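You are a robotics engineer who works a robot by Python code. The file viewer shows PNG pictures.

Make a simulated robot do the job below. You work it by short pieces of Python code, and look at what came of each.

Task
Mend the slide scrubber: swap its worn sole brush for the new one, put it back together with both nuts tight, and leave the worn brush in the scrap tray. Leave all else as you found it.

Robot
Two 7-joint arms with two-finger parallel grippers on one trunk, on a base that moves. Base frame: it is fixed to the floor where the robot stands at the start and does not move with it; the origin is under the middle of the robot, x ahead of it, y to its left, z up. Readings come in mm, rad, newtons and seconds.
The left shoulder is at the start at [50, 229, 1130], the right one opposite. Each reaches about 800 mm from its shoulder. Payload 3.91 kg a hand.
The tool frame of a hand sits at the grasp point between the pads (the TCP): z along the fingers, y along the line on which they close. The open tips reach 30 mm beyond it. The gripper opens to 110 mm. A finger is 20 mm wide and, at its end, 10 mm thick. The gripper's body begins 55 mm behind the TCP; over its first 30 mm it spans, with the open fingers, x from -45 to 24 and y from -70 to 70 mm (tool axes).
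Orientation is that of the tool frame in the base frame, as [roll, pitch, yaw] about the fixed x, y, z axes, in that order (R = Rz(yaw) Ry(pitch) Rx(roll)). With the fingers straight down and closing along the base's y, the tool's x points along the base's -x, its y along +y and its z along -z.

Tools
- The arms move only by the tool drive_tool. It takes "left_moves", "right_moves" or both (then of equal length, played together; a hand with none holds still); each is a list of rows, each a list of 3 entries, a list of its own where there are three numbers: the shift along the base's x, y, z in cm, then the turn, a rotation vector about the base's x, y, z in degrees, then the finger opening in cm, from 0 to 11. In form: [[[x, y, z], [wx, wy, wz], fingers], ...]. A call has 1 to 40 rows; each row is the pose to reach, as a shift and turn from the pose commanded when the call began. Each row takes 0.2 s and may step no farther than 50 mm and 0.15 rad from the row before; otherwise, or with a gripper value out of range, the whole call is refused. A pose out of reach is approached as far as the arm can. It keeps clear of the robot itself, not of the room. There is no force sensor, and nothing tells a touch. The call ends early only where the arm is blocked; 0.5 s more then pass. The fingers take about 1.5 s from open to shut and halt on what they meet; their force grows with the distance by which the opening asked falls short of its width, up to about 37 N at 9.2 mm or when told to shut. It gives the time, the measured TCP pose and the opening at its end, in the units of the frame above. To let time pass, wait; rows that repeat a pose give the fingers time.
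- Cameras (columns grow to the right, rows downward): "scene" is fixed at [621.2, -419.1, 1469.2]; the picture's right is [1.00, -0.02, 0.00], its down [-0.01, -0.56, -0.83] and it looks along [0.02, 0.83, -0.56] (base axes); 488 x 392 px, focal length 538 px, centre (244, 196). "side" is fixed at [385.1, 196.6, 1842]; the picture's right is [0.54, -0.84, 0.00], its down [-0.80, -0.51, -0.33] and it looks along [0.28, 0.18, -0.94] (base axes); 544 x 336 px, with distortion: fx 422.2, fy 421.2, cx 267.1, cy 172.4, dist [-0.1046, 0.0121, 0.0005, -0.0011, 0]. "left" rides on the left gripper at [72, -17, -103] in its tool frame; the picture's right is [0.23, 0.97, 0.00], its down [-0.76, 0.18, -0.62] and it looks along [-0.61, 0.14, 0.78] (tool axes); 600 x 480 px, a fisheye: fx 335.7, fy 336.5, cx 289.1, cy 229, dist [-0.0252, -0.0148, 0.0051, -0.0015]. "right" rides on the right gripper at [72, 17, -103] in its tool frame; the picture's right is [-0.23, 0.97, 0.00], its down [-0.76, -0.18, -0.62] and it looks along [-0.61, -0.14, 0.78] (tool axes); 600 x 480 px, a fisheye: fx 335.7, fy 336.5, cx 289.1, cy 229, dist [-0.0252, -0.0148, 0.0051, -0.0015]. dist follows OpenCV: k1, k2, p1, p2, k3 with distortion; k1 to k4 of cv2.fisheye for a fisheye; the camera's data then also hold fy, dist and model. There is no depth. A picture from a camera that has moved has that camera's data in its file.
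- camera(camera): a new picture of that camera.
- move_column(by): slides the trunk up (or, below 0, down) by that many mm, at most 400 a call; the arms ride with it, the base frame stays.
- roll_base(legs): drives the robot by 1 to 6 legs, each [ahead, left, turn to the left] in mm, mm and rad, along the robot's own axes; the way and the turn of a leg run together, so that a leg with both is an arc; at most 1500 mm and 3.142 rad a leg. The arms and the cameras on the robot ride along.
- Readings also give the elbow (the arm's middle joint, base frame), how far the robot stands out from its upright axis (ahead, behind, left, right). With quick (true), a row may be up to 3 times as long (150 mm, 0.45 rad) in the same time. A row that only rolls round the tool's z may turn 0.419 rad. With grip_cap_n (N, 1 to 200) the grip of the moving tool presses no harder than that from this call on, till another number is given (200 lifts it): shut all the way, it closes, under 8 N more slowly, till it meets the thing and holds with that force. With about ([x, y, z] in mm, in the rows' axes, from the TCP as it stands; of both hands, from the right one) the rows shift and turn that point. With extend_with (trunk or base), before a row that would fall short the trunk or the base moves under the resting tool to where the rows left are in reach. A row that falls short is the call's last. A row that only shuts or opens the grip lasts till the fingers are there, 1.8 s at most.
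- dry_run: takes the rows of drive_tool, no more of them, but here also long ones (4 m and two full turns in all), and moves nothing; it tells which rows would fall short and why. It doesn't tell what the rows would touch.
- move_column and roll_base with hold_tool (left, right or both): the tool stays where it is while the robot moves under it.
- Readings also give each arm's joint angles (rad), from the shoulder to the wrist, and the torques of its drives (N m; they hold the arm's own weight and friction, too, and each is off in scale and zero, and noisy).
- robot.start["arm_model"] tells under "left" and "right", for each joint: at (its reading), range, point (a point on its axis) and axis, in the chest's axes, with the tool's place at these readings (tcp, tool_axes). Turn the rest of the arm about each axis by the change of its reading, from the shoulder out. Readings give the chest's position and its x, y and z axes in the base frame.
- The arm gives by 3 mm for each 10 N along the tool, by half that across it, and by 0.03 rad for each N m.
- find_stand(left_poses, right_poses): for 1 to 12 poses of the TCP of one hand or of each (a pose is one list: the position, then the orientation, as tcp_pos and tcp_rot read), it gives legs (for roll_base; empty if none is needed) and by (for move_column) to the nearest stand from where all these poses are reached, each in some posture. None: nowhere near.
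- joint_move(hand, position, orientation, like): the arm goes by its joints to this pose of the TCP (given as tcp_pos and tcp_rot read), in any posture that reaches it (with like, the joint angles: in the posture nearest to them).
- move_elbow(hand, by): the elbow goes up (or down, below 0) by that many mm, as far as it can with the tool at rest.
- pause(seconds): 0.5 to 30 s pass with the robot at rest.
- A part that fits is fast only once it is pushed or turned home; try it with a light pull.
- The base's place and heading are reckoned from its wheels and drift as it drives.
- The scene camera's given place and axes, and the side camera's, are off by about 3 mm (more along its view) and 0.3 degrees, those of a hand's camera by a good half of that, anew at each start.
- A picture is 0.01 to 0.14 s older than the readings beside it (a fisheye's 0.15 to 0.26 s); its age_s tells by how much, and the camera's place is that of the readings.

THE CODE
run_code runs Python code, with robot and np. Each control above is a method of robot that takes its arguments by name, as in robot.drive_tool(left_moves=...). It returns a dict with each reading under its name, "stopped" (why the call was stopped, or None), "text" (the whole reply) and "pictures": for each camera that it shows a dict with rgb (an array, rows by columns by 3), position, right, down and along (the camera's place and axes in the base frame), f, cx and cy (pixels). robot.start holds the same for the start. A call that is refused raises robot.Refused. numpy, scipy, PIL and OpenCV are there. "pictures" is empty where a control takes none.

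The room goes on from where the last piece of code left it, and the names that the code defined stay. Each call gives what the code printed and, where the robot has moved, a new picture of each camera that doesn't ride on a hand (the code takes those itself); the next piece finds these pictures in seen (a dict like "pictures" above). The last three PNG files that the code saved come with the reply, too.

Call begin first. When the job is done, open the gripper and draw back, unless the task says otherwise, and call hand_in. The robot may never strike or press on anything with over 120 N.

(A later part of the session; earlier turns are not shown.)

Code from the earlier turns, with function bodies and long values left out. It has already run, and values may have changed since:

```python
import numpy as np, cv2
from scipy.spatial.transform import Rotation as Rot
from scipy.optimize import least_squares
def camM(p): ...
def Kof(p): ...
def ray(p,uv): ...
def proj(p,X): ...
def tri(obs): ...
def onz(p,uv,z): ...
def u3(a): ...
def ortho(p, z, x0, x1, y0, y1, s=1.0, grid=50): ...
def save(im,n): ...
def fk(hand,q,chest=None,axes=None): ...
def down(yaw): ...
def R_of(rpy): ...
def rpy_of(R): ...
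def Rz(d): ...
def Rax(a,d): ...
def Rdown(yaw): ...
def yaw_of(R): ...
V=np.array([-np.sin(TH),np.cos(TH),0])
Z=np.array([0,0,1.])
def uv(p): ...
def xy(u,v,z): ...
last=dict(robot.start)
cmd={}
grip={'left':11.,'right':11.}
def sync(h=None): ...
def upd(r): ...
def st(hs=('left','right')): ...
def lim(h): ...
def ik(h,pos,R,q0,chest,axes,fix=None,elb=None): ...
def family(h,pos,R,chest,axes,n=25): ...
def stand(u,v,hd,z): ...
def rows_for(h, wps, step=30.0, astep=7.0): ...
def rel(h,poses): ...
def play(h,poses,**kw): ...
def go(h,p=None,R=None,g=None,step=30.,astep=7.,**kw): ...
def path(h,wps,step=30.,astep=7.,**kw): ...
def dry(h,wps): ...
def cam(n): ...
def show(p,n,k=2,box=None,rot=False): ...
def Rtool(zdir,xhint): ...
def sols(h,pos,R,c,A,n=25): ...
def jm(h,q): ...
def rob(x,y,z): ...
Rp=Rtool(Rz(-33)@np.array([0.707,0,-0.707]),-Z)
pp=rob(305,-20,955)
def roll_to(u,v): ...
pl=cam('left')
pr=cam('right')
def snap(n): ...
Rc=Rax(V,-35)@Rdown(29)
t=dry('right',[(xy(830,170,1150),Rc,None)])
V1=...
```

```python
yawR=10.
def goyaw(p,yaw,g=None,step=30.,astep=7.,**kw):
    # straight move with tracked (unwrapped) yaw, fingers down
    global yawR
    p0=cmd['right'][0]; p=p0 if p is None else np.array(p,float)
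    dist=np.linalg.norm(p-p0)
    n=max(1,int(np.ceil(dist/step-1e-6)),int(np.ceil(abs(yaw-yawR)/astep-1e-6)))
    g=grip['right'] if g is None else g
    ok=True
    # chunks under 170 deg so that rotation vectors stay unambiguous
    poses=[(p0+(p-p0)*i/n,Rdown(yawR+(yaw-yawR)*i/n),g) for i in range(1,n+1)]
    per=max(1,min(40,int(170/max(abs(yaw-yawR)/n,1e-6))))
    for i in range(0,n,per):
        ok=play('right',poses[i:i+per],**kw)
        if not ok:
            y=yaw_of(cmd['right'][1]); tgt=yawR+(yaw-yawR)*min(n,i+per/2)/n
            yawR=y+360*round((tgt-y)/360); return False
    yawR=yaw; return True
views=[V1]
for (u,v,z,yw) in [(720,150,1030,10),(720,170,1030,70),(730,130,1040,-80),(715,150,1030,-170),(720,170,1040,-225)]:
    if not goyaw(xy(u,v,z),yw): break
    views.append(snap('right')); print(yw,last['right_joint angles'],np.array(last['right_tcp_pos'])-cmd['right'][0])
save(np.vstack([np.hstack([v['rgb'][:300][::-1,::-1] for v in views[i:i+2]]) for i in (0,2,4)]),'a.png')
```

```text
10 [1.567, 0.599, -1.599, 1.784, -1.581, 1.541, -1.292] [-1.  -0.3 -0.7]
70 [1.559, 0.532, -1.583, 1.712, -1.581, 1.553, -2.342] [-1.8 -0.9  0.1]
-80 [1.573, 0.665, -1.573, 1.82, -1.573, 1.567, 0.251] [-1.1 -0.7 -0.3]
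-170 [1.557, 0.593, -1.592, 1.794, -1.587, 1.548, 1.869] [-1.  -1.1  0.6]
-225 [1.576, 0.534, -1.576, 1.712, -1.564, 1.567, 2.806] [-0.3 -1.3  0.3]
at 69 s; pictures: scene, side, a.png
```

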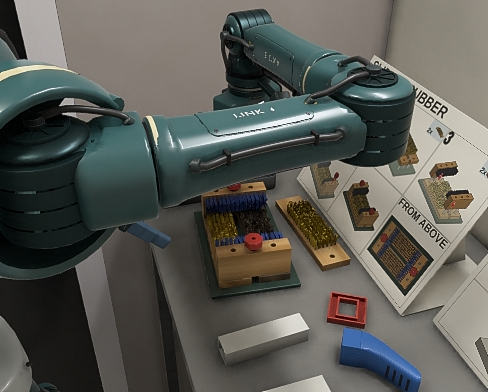

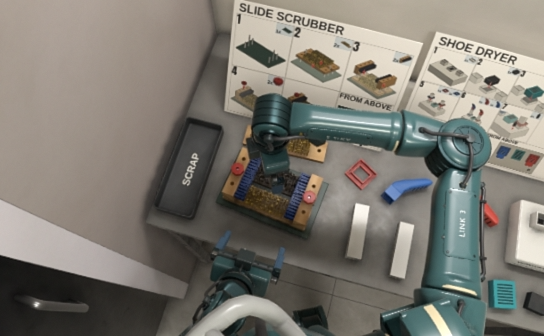

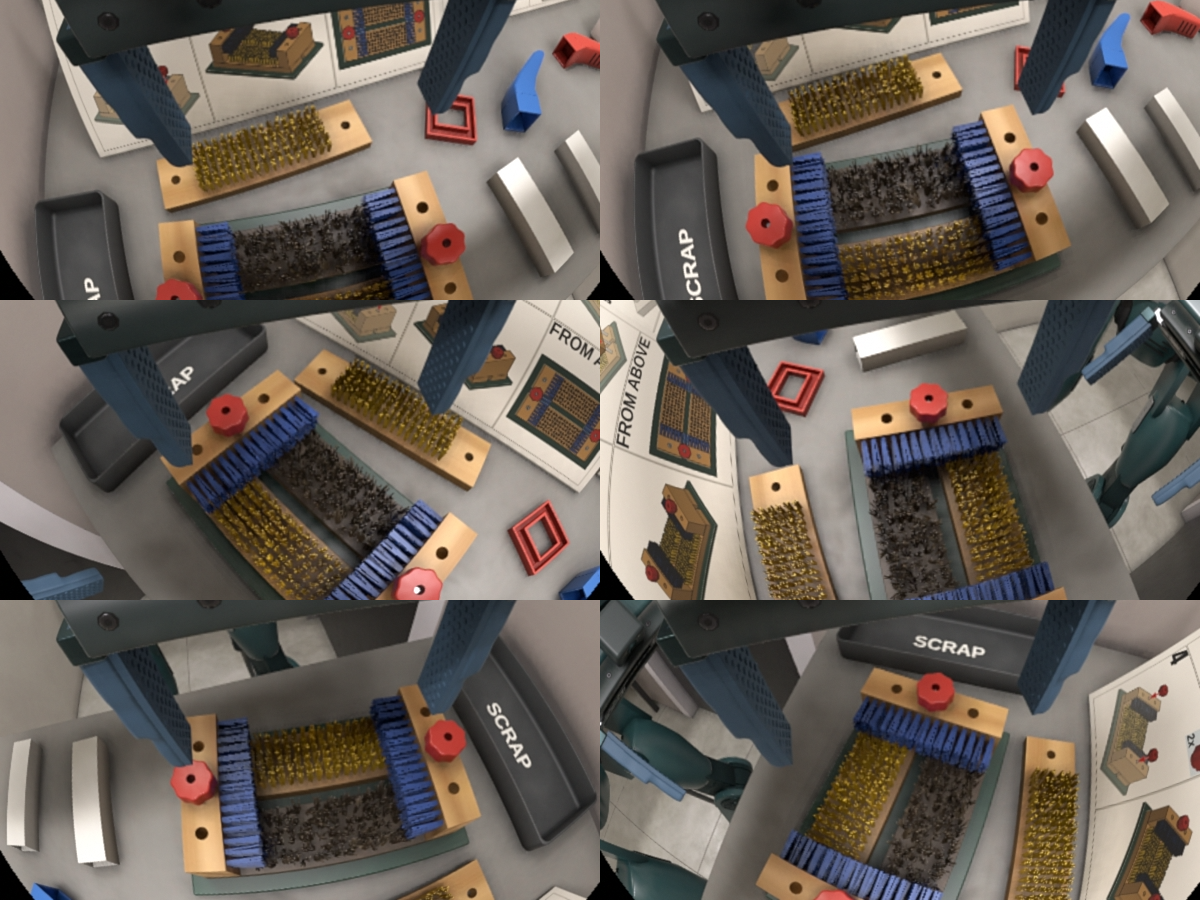

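```python
def blob(p,uv0,r=9):
    k=6; u0,v0=int(round(uv0[0])),int(round(uv0[1]))
    img=cv2.copyMakeBorder(p['rgb'],20,20,20,20,cv2.BORDER_REPLICATE)
    w=img[v0-r+20:v0+r+21,u0-r+20:u0+r+21].astype(np.float32)
    w=cv2.resize(w,None,fx=k,fy=k,interpolation=cv2.INTER_CUBIC)
    yy,xx=np.mgrid[:w.shape[0],:w.shape[1]]; c=(w.shape[0]-1)/2; rr=np.hypot(xx-c,yy-c)/k
    bg=np.median(w[(rr>r-1.5)&(rr<r)],axis=0); d=np.linalg.norm(w-bg,axis=2)
    th=0.5*np.percentile(d[rr<2.5],40)
    m=((d>th)&(rr<r)).astype(np.uint8); n,lab=cv2.connectedComponents(m)
    l=np.bincount(lab[rr<2.5].ravel(),minlength=n)[1:].argmax()+1
    cs,_=cv2.findContours((lab==l).astype(np.uint8),cv2.RETR_EXTERNAL,cv2.CHAIN_APPROX_NONE)
    hull=cv2.convexHull(cs[0]); M=cv2.moments(hull)
    return np.array([u0+(M['m10']/M['m00']-c)/k,v0+(M['m01']/M['m00']-c)/k]),2*np.sqrt(M['m00']/np.pi)/k
clicks={0:dict(newFar=(176,180),newNear=(345,125),hFarB=(179,257),hNearB=(423,207),nutNear=(447,243),hNearF=(450,288)),
1:dict(newNear=(937,74),hFarB=(773,185),nutFar=(766,223),hFarF=(781,275),hNearB=(1010,138),nutNear=(1035,167),hNearF=(1042,218)),
2:dict(newFar=(322,371),newNear=(467,457),hFarB=(264,399),nutFar=(225,410),hNearB=(442,553)),
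3:dict(newNear=(776,486),hNearB=(886,418),nutNear=(928,398),hNearF=(966,404)),
4:dict(hNearF=(198,746),nutNear=(191,778),hNearB=(202,833),nutFar=(447,738),hFarB=(450,789),newFar=(465,877)),
5:dict(hFarF=(897,688),nutFar=(935,687),hFarB=(974,714),newFar=(1051,755),hNearF=(796,887))}
OBS=[]
for i,d in clicks.items():
    for k,(X,Y) in d.items():
        u0=np.array([599-(X-600*(i%2)),299-(Y-300*(i//2))],float)
        b,dia=blob(views[i],u0); OBS.append((i,k,b))
        if np.linalg.norm(b-u0)>1.5: print('moved',i,k,b-u0,dia)
names=sorted({k for _,k,_ in OBS})
X0={}
for k in names:
    X0[k],e=tri([(views[i],b) for i,kk,b in OBS if kk==k]); print(k,X0[k],np.round(np.linalg.norm(e,axis=1),1))
# camera mount in tool frame
print([ (v['tR'].T@(v['position']-v['tp'])).round(1).tolist() for v in views])
MNT={'right':[np.mean([v['tR'].T@(v['position']-v['tp']) for v in views],axis=0),Rot.from_matrix([v['tR'].T@camM(v).T for v in views]).mean().as_matrix()]}
def fixcam(p,dm,dpose=None):
    t,Rm=MNT[p['name']]; tp,tR=p['tp'],p['tR']
    if dpose is not None: tp=tp+dpose[:3]; tR=Rot.from_rotvec(dpose[3:]).as_matrix()@tR
    q=dict(p); q['position']=tp+tR@(t+dm[:3]); M=tR@Rot.from_rotvec(dm[3:]).as_matrix()@Rm
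    q['right'],q['down'],q['along']=M.T; return q
def BA(views,OBS,X0,sp=0.4,sr=0.002):
    names=sorted({k for _,k,_ in OBS}); nv=len(views)
    def res(x):
        dm=x[:6]; dp=x[6:6+6*nv].reshape(nv,6); Xs=x[6+6*nv:].reshape(-1,3)
        cs=[fixcam(v,dm,dp[i]) for i,v in enumerate(views)]
        r=[(proj(cs[i],Xs[names.index(k)])-b)/0.35 for i,k,b in OBS]
        return np.r_[np.ravel(r),dm[:3]/2,dm[3:]/0.004,(dp[:,:3]/sp).ravel(),(dp[:,3:]/sr).ravel()]
    x0=np.r_[np.zeros(6+6*nv),np.ravel([X0[k] for k in names])]
    r=least_squares(res,x0,x_scale='jac',loss='soft_l1',f_scale=2)
    x=r.x; print('rms px',np.sqrt(np.mean(r.fun[:2*len(OBS)]**2))*0.35)
    cov=np.linalg.inv(r.jac.T@r.jac); print('sd mount',np.sqrt(np.diag(cov))[:3].round(2).tolist(),'sd pt',np.sqrt(np.diag(cov))[-3:].round(2).tolist())
    return x[:6],x[6:6+6*nv].reshape(nv,6),dict(zip(names,x[6+6*nv:].reshape(-1,3)))
dmR,dp,PT=BA(views,OBS,X0)
print(dmR[:3].round(2).tolist(),np.degrees(dmR[3:]).round(2).tolist()); print(np.c_[dp[:,:3],np.degrees(dp[:,3:])].round(2).tolist())
for k,v in PT.items(): print(k,v,uv(v))
n=np.linalg.norm
print(n(PT['newFar']-PT['newNear']),n(PT['nutFar']-PT['nutNear']),n(PT['hFarB']-PT['hNearB']),n(PT['hFarF']-PT['hNearF']),n(PT['hFarB']-PT['hFarF']),n(PT['hNearB']-PT['hNearF']))
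```

```text
moved 2 newNear [-1.6  0.5] 8.040663819638342
moved 4 nutFar [-0.7  1.7] 7.86724786568858
moved 4 hFarB [-3.1  1.2] 11.31743616831322
moved 5 hFarB [1.5 1.2] 10.351166333605944
hFarB [653.1 444.8 906.9] [3.3 2.4 2.4 2.4 2. ]
hFarF [584.9 432.  908.4] [2.1 1.6]
hNearB [678.6 269.4 924.2] [1.9 3.9 8.  2.7 2. ]
hNearF [615.  257.1 917.8] [1.3 2.  3.3 4.5 7.8]
newFar [727.8 463.4 872.1] [3.2 2.3 6.5 5.6]
newNear [778.4 309.1 872.9] [2.1 3.2 4.3 1.6]
nutFar [619.6 440.3 926. ] [4.  1.7 2.6 1.7]
nutNear [646.  263.6 939.5] [2.6 1.6 1.4 0.4]
[[72.3, 18.4, -103.5], [73.1, 16.5, -103.1], [72.3, 16.0, -104.9], [72.4, 14.3, -103.2], [70.8, 17.4, -103.7], [71.8, 17.4, -103.2]]
rms px 1.145805750685522
sd mount [0.94, 0.95, 2.0] sd pt [0.44, 1.01, 3.15]
[-2.0, 4.79, 0.2] [0.82, 0.1, 0.1]
[[0.16, 0.09, 0.8, -0.09, -0.1, 0.0], [0.42, -0.29, 0.67, -0.09, -0.23, -0.07], [-0.31, -0.65, 0.12, -0.04, 0.19, -1.14], [0.23, 0.37, -0.56, 0.12, 0.08, 0.34], [-0.0, 0.12, -0.3, 0.2, -0.12, 2.64], [-0.54, 0.24, -0.55, -0.05, 0.25, -0.25]]
hFarB [652.2 440.8 916.1] [748.5 243.9 916.1]
hFarF [587.4 428.7 918.1] [682.8 250.2 918.1]
hNearB [681.3 268.8 920.7] [729.   70.6 920.7]
hNearF [617.4 257.3 919.1] [664.4  77.2 919.1]
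newFar [725.3 461.2 877.1] [824.4 243.4 877.1]
newNear [782.8 308.2 869.4] [837.4  80.5 869.4]
nutFar [619.6 435.5 935.2] [715.6 247.9 935.2]
nutNear [649.5 263.  938.4] [696.9  73.8 938.4]
163.69584330241003 175.1422104764103 174.54358971520392 173.9992831483535 65.95206943110644 64.88007648796942
at 69 s; pictures: none, as the robot has not moved
```

```python
_snap=snap
def snap(n,wait=0.6):
    if wait: upd(robot.pause(seconds=wait))
    return _snap(n)
views=[]
for (u,v,z,yw) in [(720,170,1040,-225),(700,150,1020,-170),(730,110,1030,-80),(720,150,1030,10),(770,140,1040,10),(720,170,1030,70),(790,160,1010,16)]:
    if not goyaw(xy(u,v,z),yw): break
    views.append(snap('right')); p=views[-1]
    print(yw,np.array(last['right_tcp_pos'])-cmd['right'][0],np.degrees(Rot.from_matrix(p['tR']@p['cR'].T).as_rotvec()).round(2).tolist(),(p['tR'].T@(p['position']-p['tp'])).round(1).tolist(),np.degrees(Rot.from_matrix(p['tR'].T@camM(p).T@MNT['right'][1].T).as_rotvec()).round(2).tolist())
```

```text
-225 [-0.4 -1.4  0.3] [-0.02, 0.11, -0.09] [71.9, 17.3, -103.1] [-0.02, -0.07, -0.05]
-170 [-0.7  0.4 -0.7] [-0.1, 0.04, -0.09] [70.4, 19.1, -104.7] [0.01, 0.02, -0.15]
-80 [-2.1 -0.2  0.8] [-0.05, -0.04, -0.08] [72.7, 16.4, -103.0] [-0.07, -0.04, 0.01]
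10 [ 0.4 -1.1  0.3] [-0.13, -0.14, -0.05] [75.4, 16.5, -103.7] [-0.03, 0.02, -0.12]
10 [0.5 1.  1.1] [-0.13, -0.14, -0.05] [73.2, 16.3, -103.6] [-0.06, -0.05, -0.13]
70 [-0.4 -0.6 -0.1] [0.06, -0.18, -0.12] [73.5, 17.4, -104.3] [-0.18, -0.06, -0.21]
16 [-1.7  0.8 -1.4] [-0.17, 0.07, 0.02] [72.7, 16.2, -104.8] [-0.08, 0.04, -0.02]
at 87 s; pictures: scene, side
```

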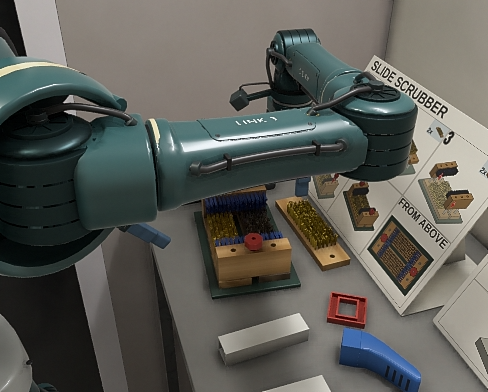

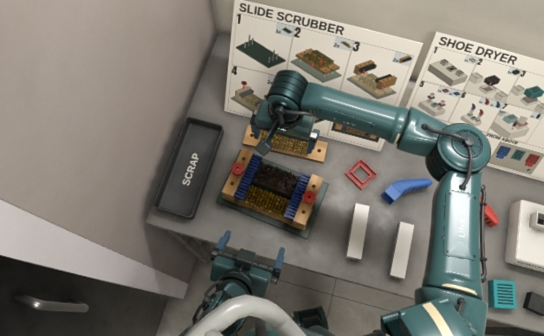

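```python
MNT['right']=[np.array([72.,17,-103]),Rot.from_matrix([v['tR'].T@camM(v).T for v in views]).mean().as_matrix()]
def meas_pose(p):
    t,Rm=MNT[p['name']]
    R=Rot.from_matrix([p['tR'],camM(p).T@Rm.T]).mean().as_matrix()
    return (p['tp']+p['position']-R@t)/2,R
for v in views:
    a,R=meas_pose(v); print((a-v['cp']).round(1),np.degrees(Rot.from_matrix(R@v['cR'].T).as_rotvec()).round(2).tolist())
bias=np.mean([meas_pose(v)[0]-v['cp'] for v in views],axis=0); rb=Rot.from_matrix([meas_pose(v)[1]@v['cR'].T for v in views]).mean()
print('bias',bias,np.degrees(rb.as_rotvec()).round(2).tolist())
def fixcam(p,dm,dpose=None,w=0.5):
    t,Rm=MNT[p['name']]
    if 'bp' not in p:
        a,R=meas_pose(p)
        if p['name']=='right':
            p['bp']=w*(a-bias)+(1-w)*p['cp']; p['bR']=Rot.from_matrix([R,p['cR']]).mean().as_matrix()
        else: p['bp'],p['bR']=a,R
    tp,tR=p['bp'],p['bR']
    if dpose is not None: tp=tp+dpose[:3]; tR=Rot.from_rotvec(dpose[3:]).as_matrix()@tR
    q=dict(p); q['position']=tp+tR@(t+dm[:3]); M=tR@Rot.from_rotvec(dm[3:]).as_matrix()@Rm
    q['right'],q['down'],q['along']=M.T; return q
PT0=dict(PT); PT0['newFar']=np.array([733,469,858.]); PT0['newNear']=np.array([789,307,858.])
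tiles=[]
for v in views:
    c=fixcam(v,np.zeros(6)); im=v['rgb'].copy()
    for k,X in PT0.items():
        q=proj(c,X); cv2.circle(im,(int(q[0]),int(q[1])),9,(0,255,0),1)
    tiles.append(im[:300][::-1,::-1])
tiles.append(tiles[-1]*0)
save(np.vstack([np.hstack(tiles[i:i+2]) for i in (0,2,4,6)]),'a.png')
```

```text
[-0.5 -1.4  0.4] [0.01, 0.11, -0.11]
[-1.3 -0.8  0.2] [-0.06, 0.03, -0.06]
[-2.5  0.1  0.8] [-0.06, -0.05, -0.13]
[-1.2 -1.7  0.6] [-0.14, -0.12, -0.04]
[-0.   0.5  1.4] [-0.13, -0.16, -0.04]
[-0.8 -1.1  0.5] [0.1, -0.13, -0.07]
[-1.9  0.3 -0.5] [-0.17, 0.1, -0.02]
bias [-1.2 -0.6  0.5] [-0.07, -0.03, -0.07]
at 87 s; pictures: a.png
```

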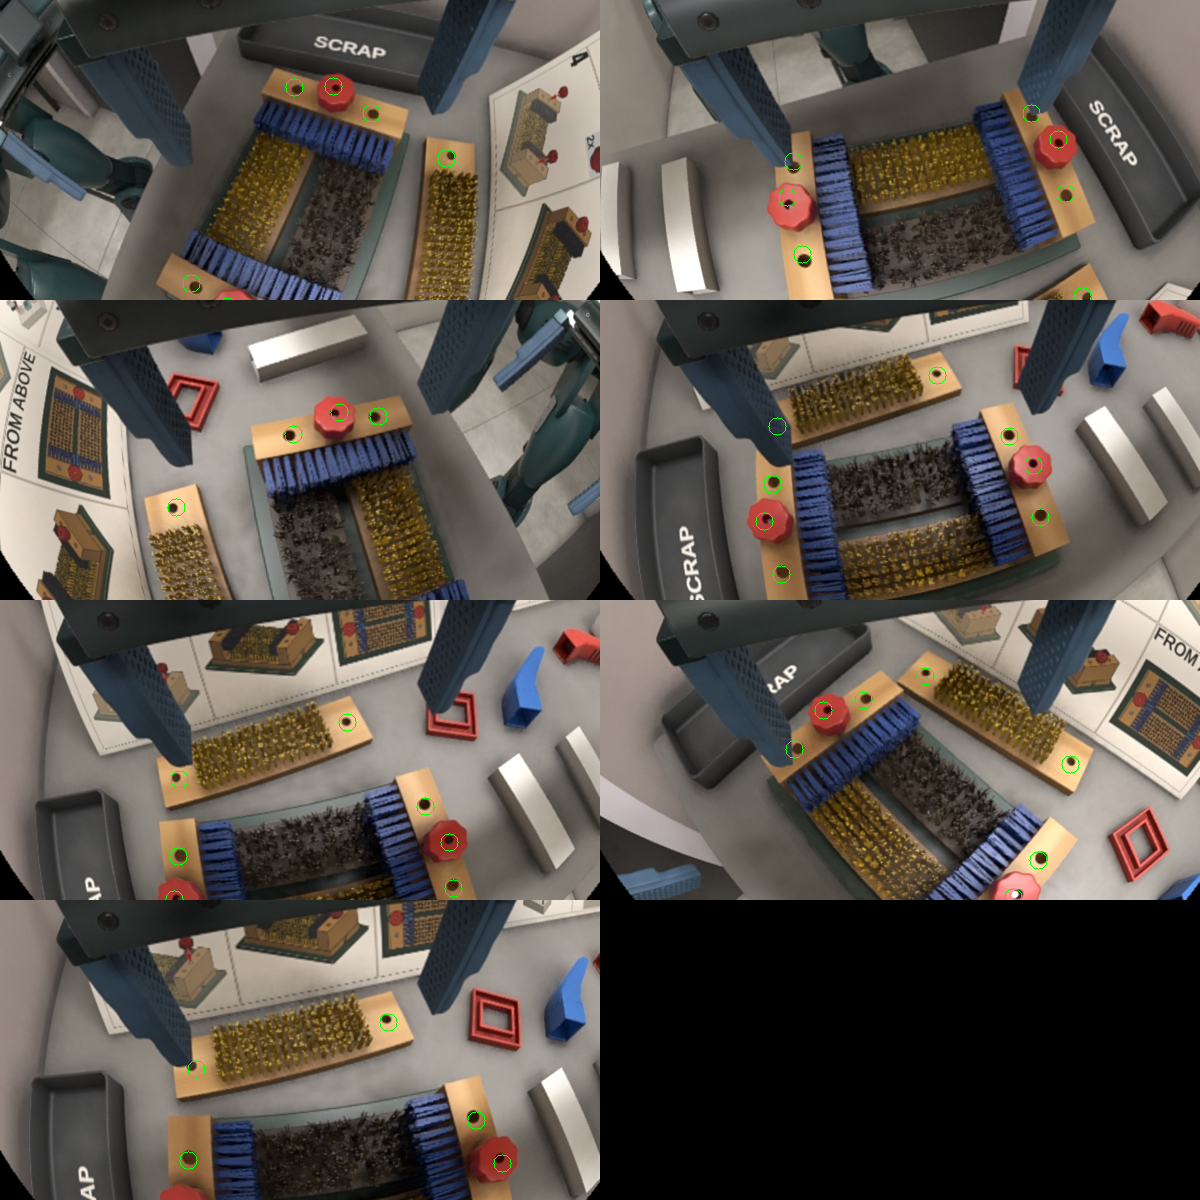

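```python
clicks={0:dict(hFarF=(297,89),nutFar=(335,87),hFarB=(374,114),newFar=(451,155),hNearF=(195,287)),
1:dict(hNearF=(794,166),nutNear=(788,204),hNearB=(805,261),nutFar=(1058,142),hFarB=(1066,196)),
2:dict(newNear=(173,508),hNearB=(290,435),nutNear=(334,413),hNearF=(375,417)),
3:dict(newNear=(937,374),hFarB=(773,482),nutFar=(767,519),hFarF=(782,572),hNearB=(1009,436),nutNear=(1033,463),hNearF=(1041,516)),
4:dict(newFar=(176,777),newNear=(346,721),hFarB=(180,855),hNearB=(424,804),nutNear=(449,840),hNearF=(452,886)),
5:dict(newFar=(925,673),newNear=(1071,762),hFarB=(866,699),nutFar=(827,710),hNearB=(1041,858)),
6:dict(newNear=(386,1019),hFarB=(189,1162),hNearB=(474,1117),nutNear=(500,1157))}
OBS=[]
for i,d in clicks.items():
    for k,(X,Y) in d.items():
        u0=np.array([599-(X-600*(i%2)),299-(Y-300*(i//2))],float)
        b,dia=blob(views[i],u0,r=10); OBS.append((i,k,b))
        if np.linalg.norm(b-u0)>1.5: print('moved',i,k,b-u0,dia)
dmR,dp,PT=BA(views,OBS,PT0,sp=0.5,sr=0.0015)
print(dmR[:3].round(2).tolist(),np.degrees(dmR[3:]).round(2).tolist()); print(np.c_[dp[:,:3],np.degrees(dp[:,3:])].round(2).tolist())
for k,v in PT.items(): print(k,v,uv(v))
print(n(PT['newFar']-PT['newNear']),n(PT['nutFar']-PT['nutNear']),n(PT['hFarB']-PT['hNearB']),n(PT['hFarF']-PT['hNearF']),n(PT['hFarB']-PT['hFarF']),n(PT['hNearB']-PT['hNearF']))
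for i,k,b in OBS:
    e=proj(fixcam(views[i],dmR,dp[i]),PT[k])-b
    if n(e)>0.8: print(i,k,e)
```

```text
moved 1 hNearF [2.2 0.9] 14.692418265224667
moved 3 hNearF [0.8 1.3] 11.644741796806608
moved 6 hFarB [-0.2  4.1] 13.100461072067672
rms px 0.20713098111662395
sd mount [0.66, 0.54, 2.0] sd pt [0.4, 0.78, 2.68]
[-0.73, 0.82, 0.03] [0.05, 0.06, -0.06]
[[-0.06, -0.04, -0.01, -0.04, 0.02, -0.07], [-0.06, -0.08, -0.04, 0.04, -0.02, 0.03], [-0.21, 0.35, -0.2, 0.01, 0.03, -0.01], [0.13, 0.19, -0.11, -0.01, -0.03, 0.1], [0.65, 0.17, 0.52, 0.01, -0.06, 0.01], [-0.28, -0.14, -0.11, -0.0, 0.03, 0.02], [-0.07, -0.48, -0.01, -0.01, 0.03, -0.06]]
hFarB [653.8 440.2 916. ] [749.8 243.  916. ]
hFarF [589.3 428.6 916.1] [684.6 249.5 916.1]
hNearB [684.8 268.1 916.2] [732.2  68.9 916.2]
hNearF [620.3 256.6 917.1] [667.   75.7 917.1]
newFar [736.2 474.3 855.6] [838.4 253.  855.6]
newNear [792.7 308.3 855.7] [847.   77.8 855.7]
nutFar [621.7 434.5 935. ] [717.3 246.3 935. ]
nutNear [652.6 262.3 935.2] [699.6  72.3 935.2]
175.35383009594713 174.93269851089474 174.9434687720819 174.7260488135472 65.52865790471036 65.57553645257643
1 hNearF [-0.8 -0.9]
at 87 s; pictures: none, as the robot has not moved
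```

```python
C0=(PT['nutFar']+PT['nutNear'])/2; C0[2]=0
d=PT['nutFar']-PT['nutNear']; A0=np.degrees(np.arctan2(-d[0],d[1])); print(C0,A0)
def S(a,b,z): return C0+Rz(A0)@np.array([a,b,0.])+z*Z
def Sinv(p): return (np.array(p)-C0)@Rz(A0)
def rect(p,O,ex,ey,xr,yr,s=4,grid=10,lab=20):
    # plane O + x*ex + y*ey ; x to the right, y up in the picture
    xs=np.arange(xr[0],xr[1],1/s); ys=np.arange(yr[1],yr[0],-1/s)
    X,Y=np.meshgrid(xs,ys)
    P=np.array(O)+X.reshape(-1,1)*np.array(ex)+Y.reshape(-1,1)*np.array(ey)
    m=proj(p,P).reshape(*X.shape,2).astype(np.float32)
    im=cv2.remap(p['rgb'],m[...,0],m[...,1],cv2.INTER_CUBIC)
    if grid:
        im=(255*(im/255.)**0.8).astype(np.uint8); o=im.copy()
        for x in np.arange(np.ceil(xr[0]/grid)*grid,xr[1],grid):
            c=int(round((x-xr[0])*s)); cv2.line(o,(c,0),(c,im.shape[0]),(0,255,255),1)
        for y in np.arange(np.ceil(yr[0]/grid)*grid,yr[1],grid):
            r=int(round((yr[1]-y)*s)); cv2.line(o,(0,r),(im.shape[1],r),(0,255,255),1)
        im=cv2.addWeighted(im,0.75,o,0.25,0)
        for x in np.arange(np.ceil(xr[0]/lab)*lab,xr[1],lab): cv2.putText(im,str(int(x)),(int((x-xr[0])*s)+1,12),0,0.42,(255,255,0),1)
        for y in np.arange(np.ceil(yr[0]/lab)*lab,yr[1],lab): cv2.putText(im,str(int(y)),(1,int((yr[1]-y)*s)-2),0,0.42,(255,255,0),1)
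    return im
EA=Rz(A0)[:,0]; EB=Rz(A0)[:,1]
def top(p,z,br,ar,s=4,**k):  # picture right = -b, up = +a ; labels on x are -b
    return rect(p,S(0,0,z),-EB,EA,br,ar,s,**k)
cs=[fixcam(v,dmR,dp[i]) for i,v in enumerate(views)]
save(np.vstack([top(cs[3],916,(-130,130),(-75,75),5),top(cs[1],916,(-130,130),(-75,75),5)]),'a.png')
MNT['left']=[np.array([72.,-17,-103]),None]
pl=snap('left'); MNT['left'][1]=pl['tR'].T@camM(pl).T
cl=fixcam(pl,np.zeros(6))
save(np.vstack([rect(cl,S(-60,0,0),-EB,Z,(-130,130),(830,950),5),rect(cl,S(0,0,0),-EB,Z,(-130,130),(890,950),5)]),'b.png')
```

```text
[637.1 348.4   0. ] 10.195158478726963
at 88 s; pictures: scene, side, a.png, b.png
```

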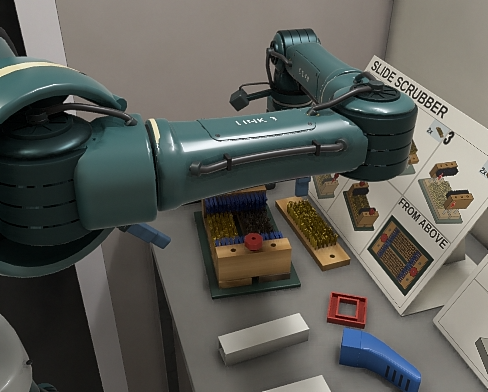

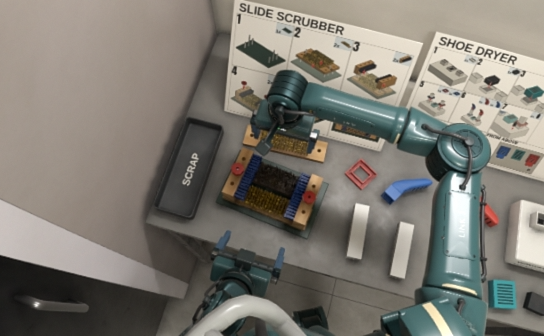

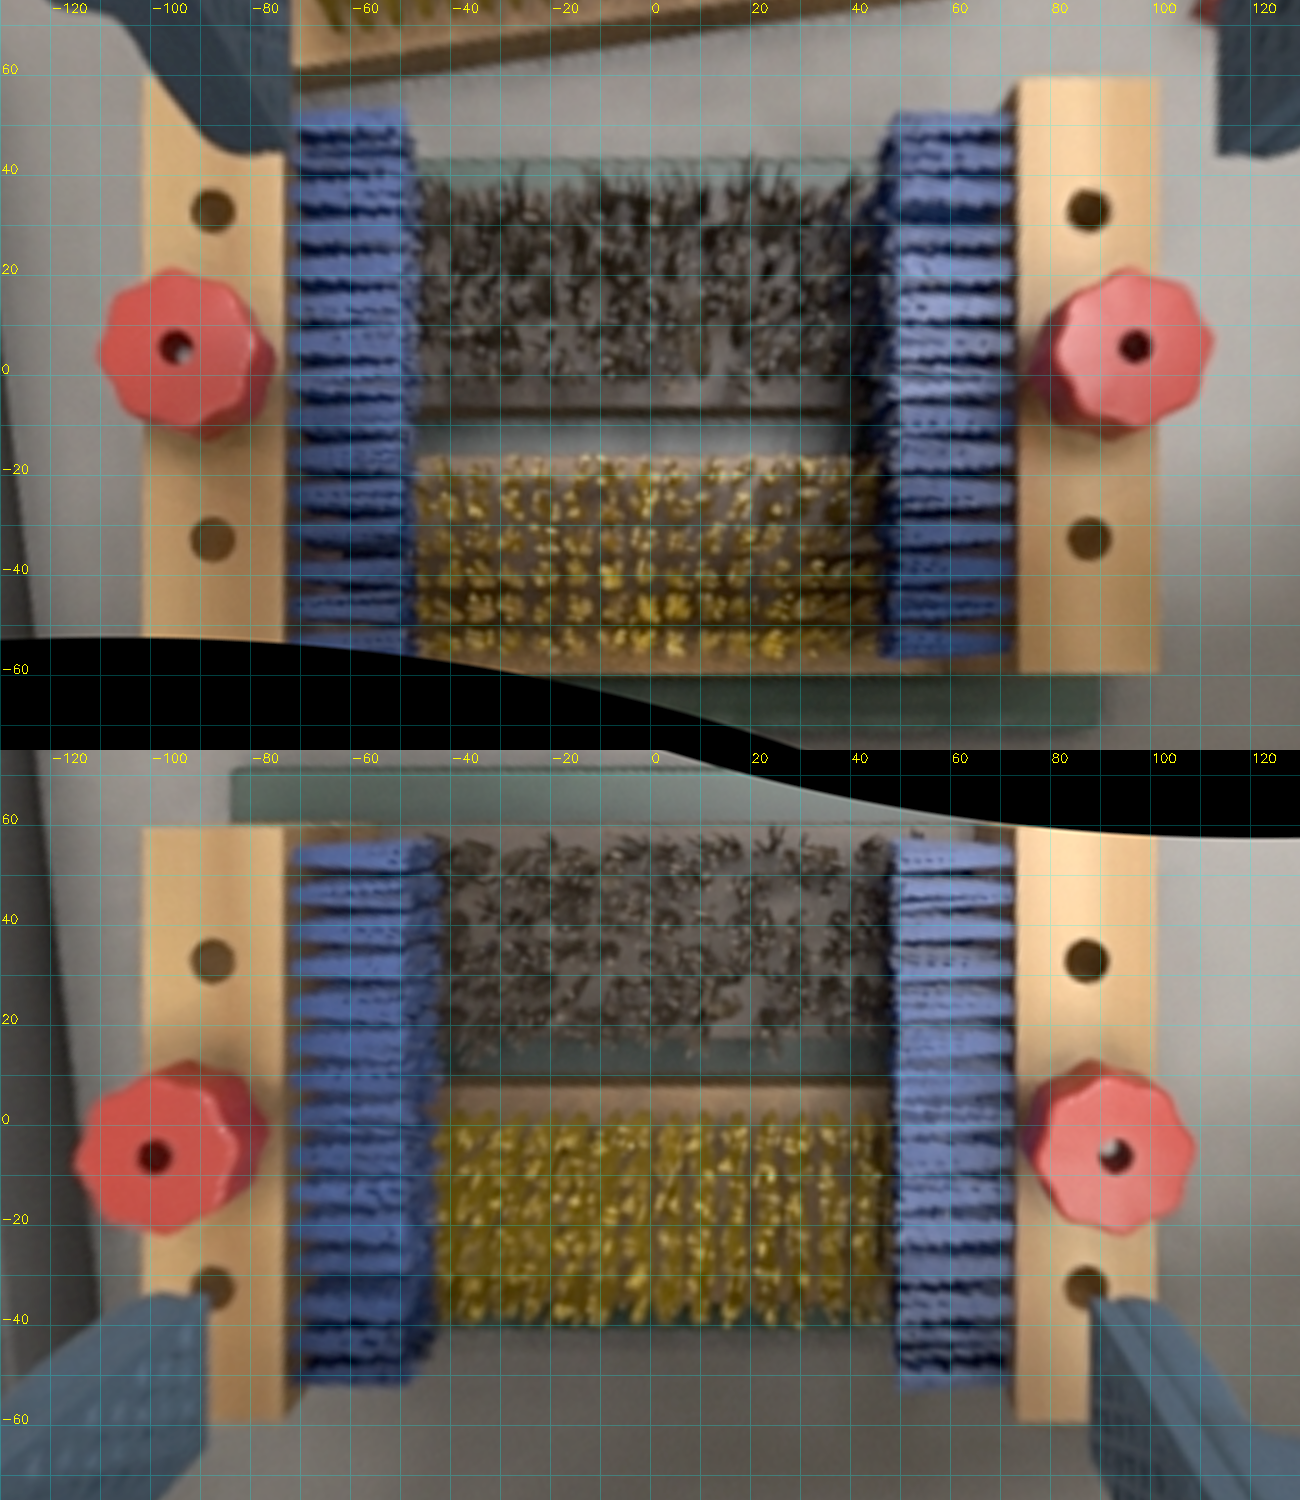

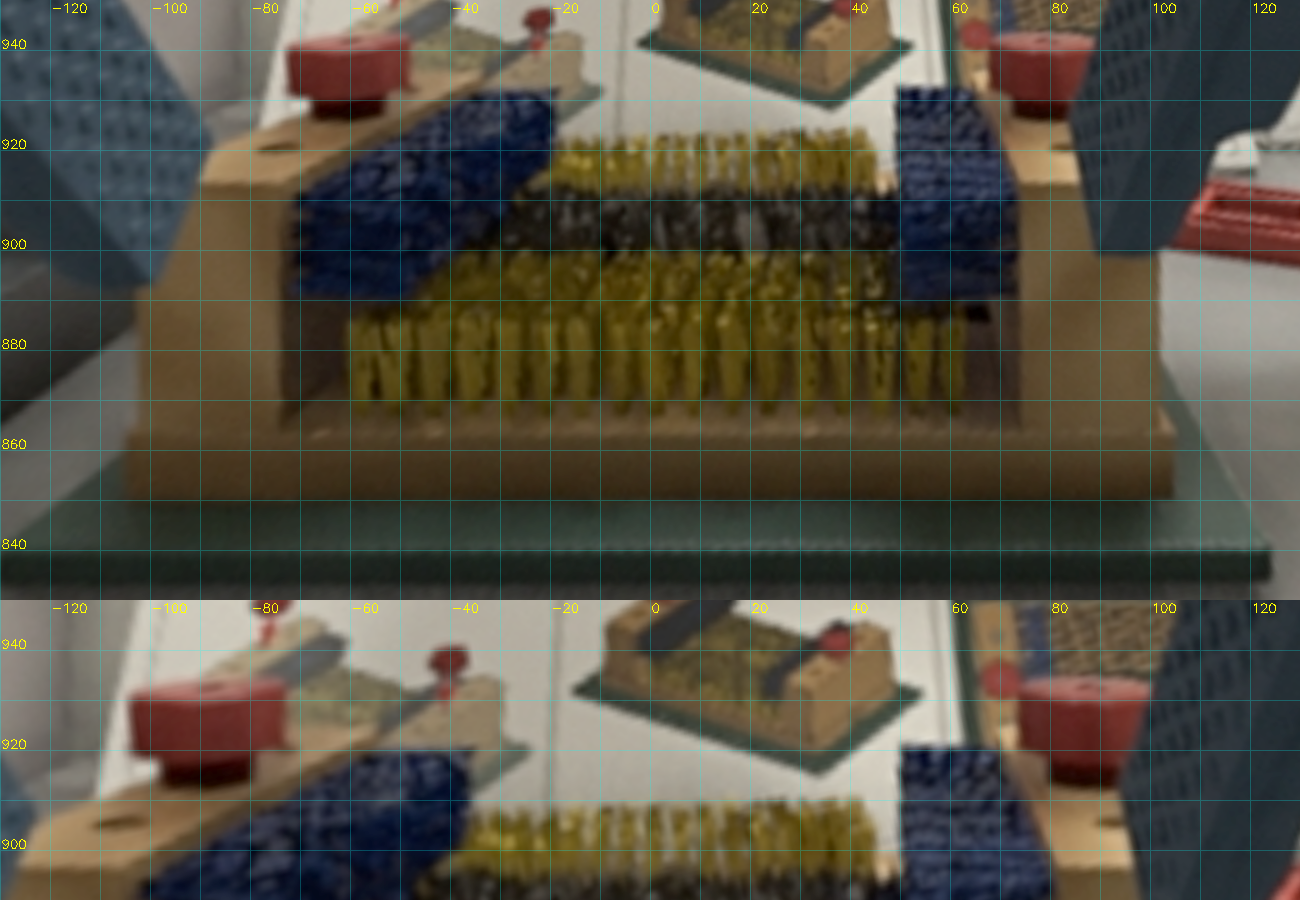

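```python
def nut_fit(c,P,z=None,dbg=False):
    P=np.array(P,float); 
    if z is not None: P[2]=z
    im=rect(c,P,[1,0,0],[0,1,0],(-22,22),(-22,22),10,grid=0)
    return im
ims=[nut_fit(cs[i],PT['nutNear']) for i in (1,3,4)]+[nut_fit(cs[i],PT['nutFar']) for i in (0,1,3)]
for im in ims:
    for a in range(0,360,45): cv2.line(im,(220,220),(int(220+200*np.cos(np.radians(a))),int(220-200*np.sin(np.radians(a)))),(0,255,255),1)
    cv2.circle(im,(220,220),140,(0,255,0),1)
save(np.vstack([np.hstack(ims[:3]),np.hstack(ims[3:])]),'a.png')
RL=Rtool(EA*0.707-0.707*Z,-Z)
def leftobs(b,z=945,a=-160,R=None,g=None):
    R=RL if R is None else R
    ok=go('left',S(a,b,z),R,g,step=20); print('left elbow',uv(last['left_elbow']),last['left_joint angles']); return ok
t=dry('left',[(S(-160,-40,945),RL,None)])
if 'every row' in t: leftobs(-40)
```

```text
every row is in reach
left elbow [201.7 302.5 931. ] [0.108, 0.246, -1.066, 2.34, -0.131, -1.463, 0.459]
at 88 s; pictures: scene, side, a.png
```

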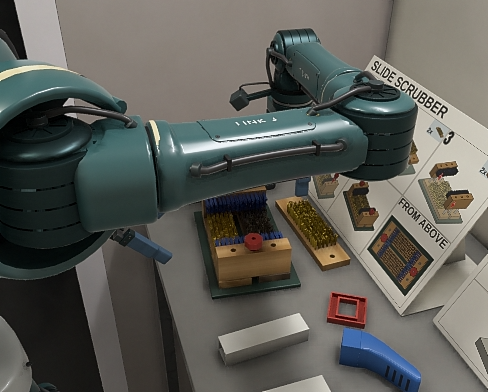

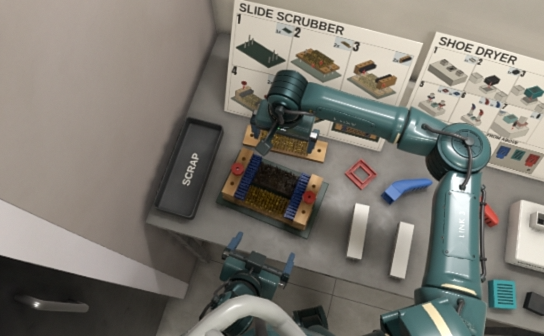

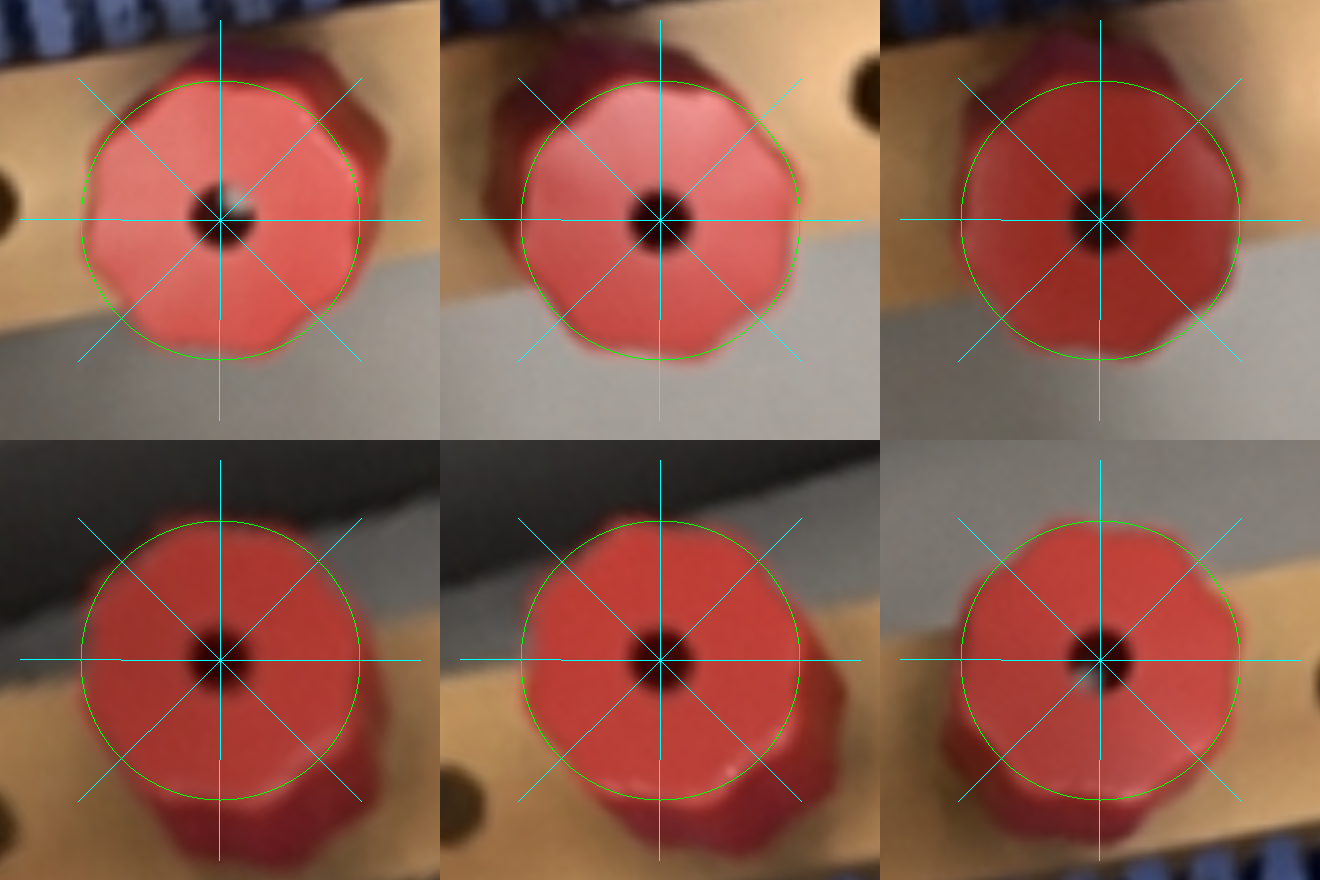

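```python
NN=PT['nutNear'].copy(); NF=PT['nutFar'].copy()
def at(P,z): return np.array([P[0],P[1],z])
goyaw(at(NN,1010),-188,g=4.6)
goyaw(at(NN,975),-188); goyaw(at(NN,957),-188,step=10)
def look(b0,zr=(895,965),br=45,s=7,a=0,fn='a.png',right=True,wait=0.6):
    global pl,cl,pr,cr
    pl=snap('left',wait); cl=fixcam(pl,dmL)
    im=rect(cl,S(a,0,0),-EB,Z,(-b0-br,-b0+br),zr,s,grid=5,lab=10)
    if right:
        pr=snap('right',0); cr=fixcam(pr,dmR)
        h=im.shape[0]; cx,cy=proj(cr,cmd['right'][0]+cmd['right'][1][:,2]*20).astype(int)
        w=cv2.resize(pr['rgb'][max(0,cy-90):cy+90,cx-110:cx+110][::-1,::-1],None,fx=h/180,fy=h/180,interpolation=cv2.INTER_CUBIC)
        if w.shape[0]!=h: w=cv2.resize(w,(w.shape[1]*h//w.shape[0],h))
        im=np.hstack([im,w])
    if fn: save(im,fn)
    return im
dmL=np.zeros(6)
look(-87.5); st('right')
```

```text
right pos [653.3 260.5 956.8] err [ 0.7 -1.8 -0.2] rerr [0.19, -0.14, 0.04] yaw 172.0 open 45.7 
   q [1.386, 0.833, -1.635, 2.039, -1.778, 1.447, 2.201] elb uv [ 742.9 -220.7 1189.6] 
   tq [15.57, 0.67, 4.92, 1.54, 0.16, 0.01, -0.01]
t 97.1 base [264.1, 88.3, 0.836] chest z 1230.0 out [449.0, 295.0, 360.0, 505.0]
at 97 s; pictures: scene, side, a.png
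```

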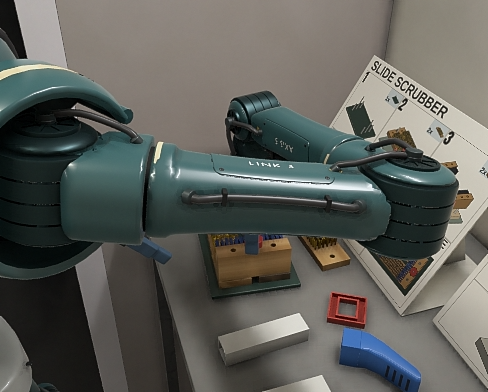

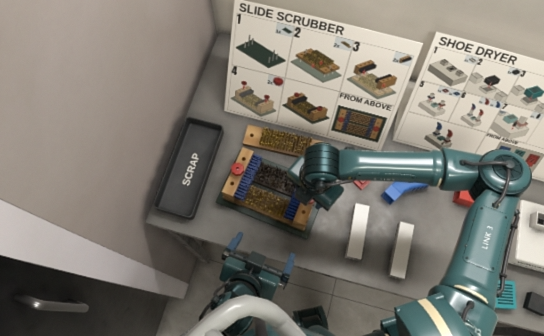

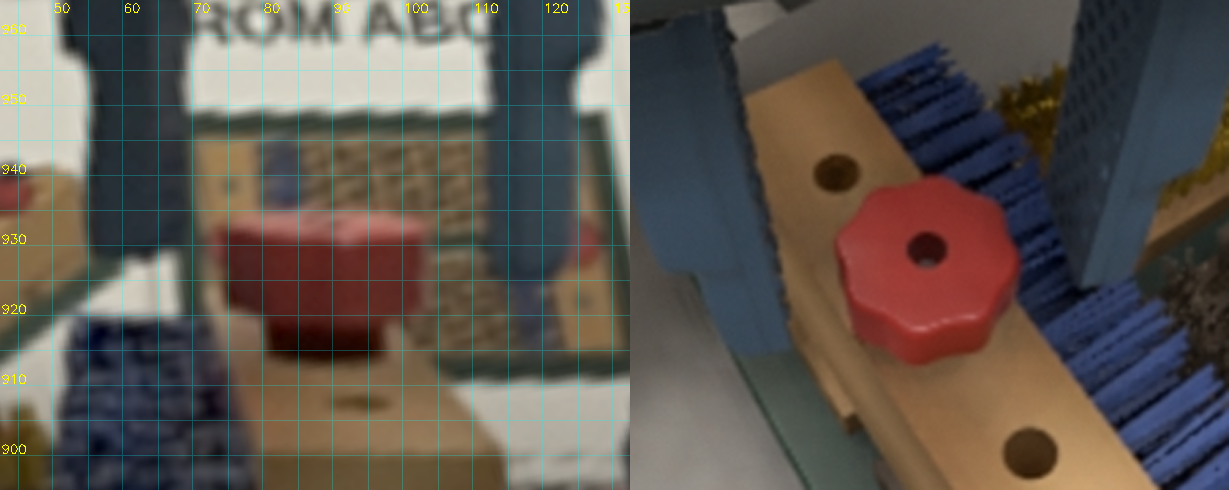

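```python
def tool_pt(c,P,r=14):
    # refine the hole near the predicted point P; return its place on that height, relative to the TCP (base axes)
    b,dia=blob(c,proj(c,P),r); X=onz(c,b,P[2]); return X, X-c['bp']
print(tool_pt(cr,NN))
def setgrip(h,g,cap=None,n=1):
    kw={} if cap is None else {'grip_cap_n':cap}
    return play(h,[(cmd[h][0],cmd[h][1],g)]*n,**kw)
goyaw(at(NN,950.5),-188,step=10)
im0=look(-87.5,fn=None); pl0=pl; 
setgrip('right',0,n=2); st('right')
goyaw(None,-178,astep=2)
im1=look(-87.5,fn=None); st('right')
save(np.vstack([im0,im1]),'a.png')
def flow(p0,p1,pts,r=12):
    out=[]
    g0=cv2.cvtColor(p0['rgb'],cv2.COLOR_RGB2GRAY); g1=cv2.cvtColor(p1['rgb'],cv2.COLOR_RGB2GRAY)
    q,stt,er=cv2.calcOpticalFlowPyrLK(g0,g1,np.array(pts,np.float32).reshape(-1,1,2),None,winSize=(2*r+1,2*r+1),maxLevel=2)
    return q.reshape(-1,2)-np.array(pts)
def platemove(p0,p1):
    c=fixcam(p0,dmL); P=[S(-74,118,848),S(-74,-118,848),S(-58,40,880),S(-58,-40,880),S(-59,-102,900)]
    print('plate px shifts',flow(p0,p1,proj(c,np.array(P))).round(1).tolist())
platemove(pl0,pl)
```

```text
(array([652.8, 262.3, 935.2]), array([ -0. ,   0.5, -21.5]))
right pos [652.3 262.  951. ] err [-0.3 -0.3  0.5] rerr [0.24, -0.15, 0.04] yaw 172.0 open 27.1 
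   q [1.375, 0.831, -1.642, 2.033, -1.792, 1.436, 2.199] elb uv [ 738.7 -227.  1184.2] 
   tq [14.68, 0.52, 4.58, 1.68, 0.34, 0.04, -0.08]
t 99.3 base [264.1, 88.4, 0.836] chest z 1230.0 out [450.0, 295.0, 360.0, 505.0]
right pos [652.3 262.1 951. ] err [-0.3 -0.2  0.5] rerr [0.21, -0.16, 0.18] yaw -177.8 open 27.1 
   q [1.389, 0.826, -1.667, 2.028, -1.787, 1.421, 2.026] elb uv [ 743.2 -224.3 1189.1] 
   tq [16.05, -0.61, 5.38, 1.02, -0.07, -0.7, -0.1]
t 101.3 base [264.1, 88.3, 0.836] chest z 1232.1 out [450.0, 295.0, 361.0, 505.0]
plate px shifts [[0.0, 0.1], [0.4, 0.3], [0.1, 0.2], [0.1, 0.2], [0.1, 0.3]]
at 101 s; pictures: scene, side, a.png
```

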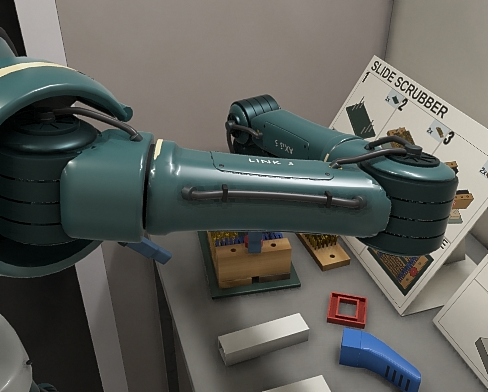

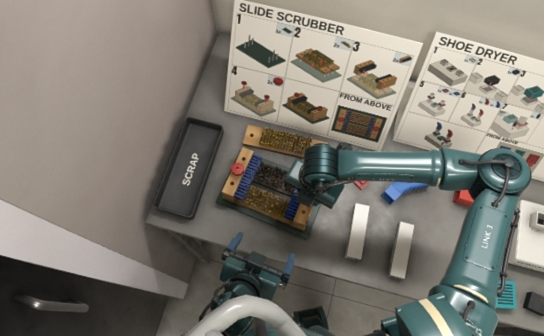

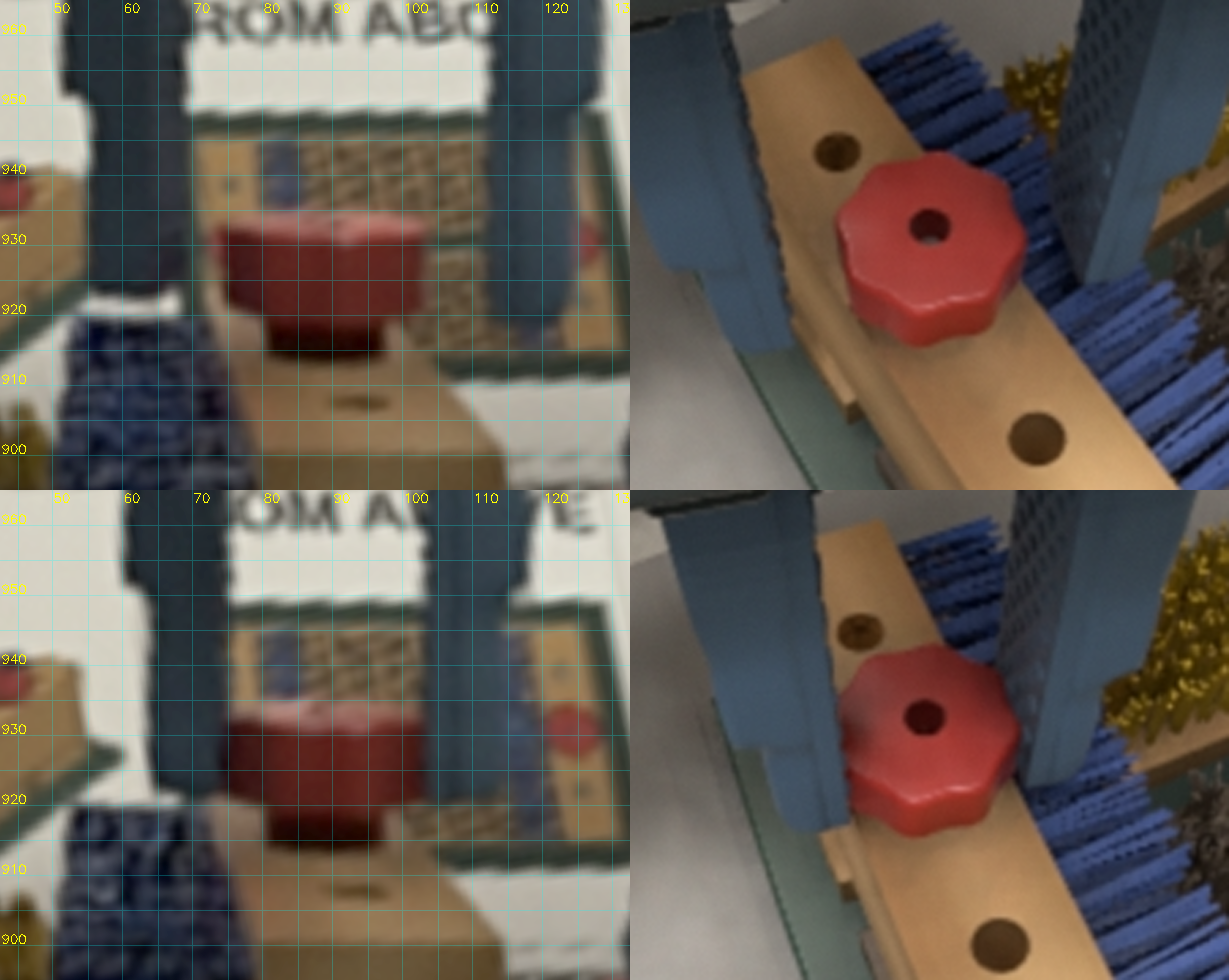

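```python
goyaw(at(NN,952),82,astep=8)
imA=look(-87.5,fn=None); st('right')
setgrip('right',4.6)
goyaw(None,-188,astep=15) if False else None
def spin(yaw,astep=20):
    # pure roll about the tool axis (bigger steps allowed)
    return goyaw(None,yaw,astep=astep)
spin(-188)
imB=look(-87.5,fn=None); platemove(pl0,pl); st('right')
save(np.vstack([imA,imB]),'a.png')
```

```text
right pos [653.  261.3 951.9] err [ 0.4 -1.  -0.1] rerr [-0.25, -0.17, 0.43] yaw 82.4 open 27.1 
   q [1.58, 0.796, -1.885, 2.026, -1.703, 1.3, -2.494] elb uv [ 747.  -208.9 1224.8] 
   tq [16.33, -1.34, 5.5, -0.58, -0.13, -0.81, 0.02]
t 109.2 base [264.1, 88.3, 0.836] chest z 1230.4 out [442.0, 295.0, 360.0, 503.0]
plate px shifts [[-0.5, -0.1], [0.8, -0.2], [0.1, 0.0], [-0.1, -0.1], [0.0, 0.3]]
right pos [651.4 261.3 952.8] err [-1.2 -1.   0.8] rerr [0.22, 0.09, 0.21] yaw 172.2 open 45.7 
   q [1.386, 0.829, -1.644, 2.033, -1.778, 1.436, 2.197] elb uv [ 741.4 -220.7 1186.5] 
   tq [15.57, -0.28, 4.67, 1.22, 0.13, 0.03, 0.02]
t 114.2 base [264.1, 88.3, 0.836] chest z 1227.4 out [450.0, 295.0, 360.0, 505.0]
at 114 s; pictures: scene, side, a.png
```

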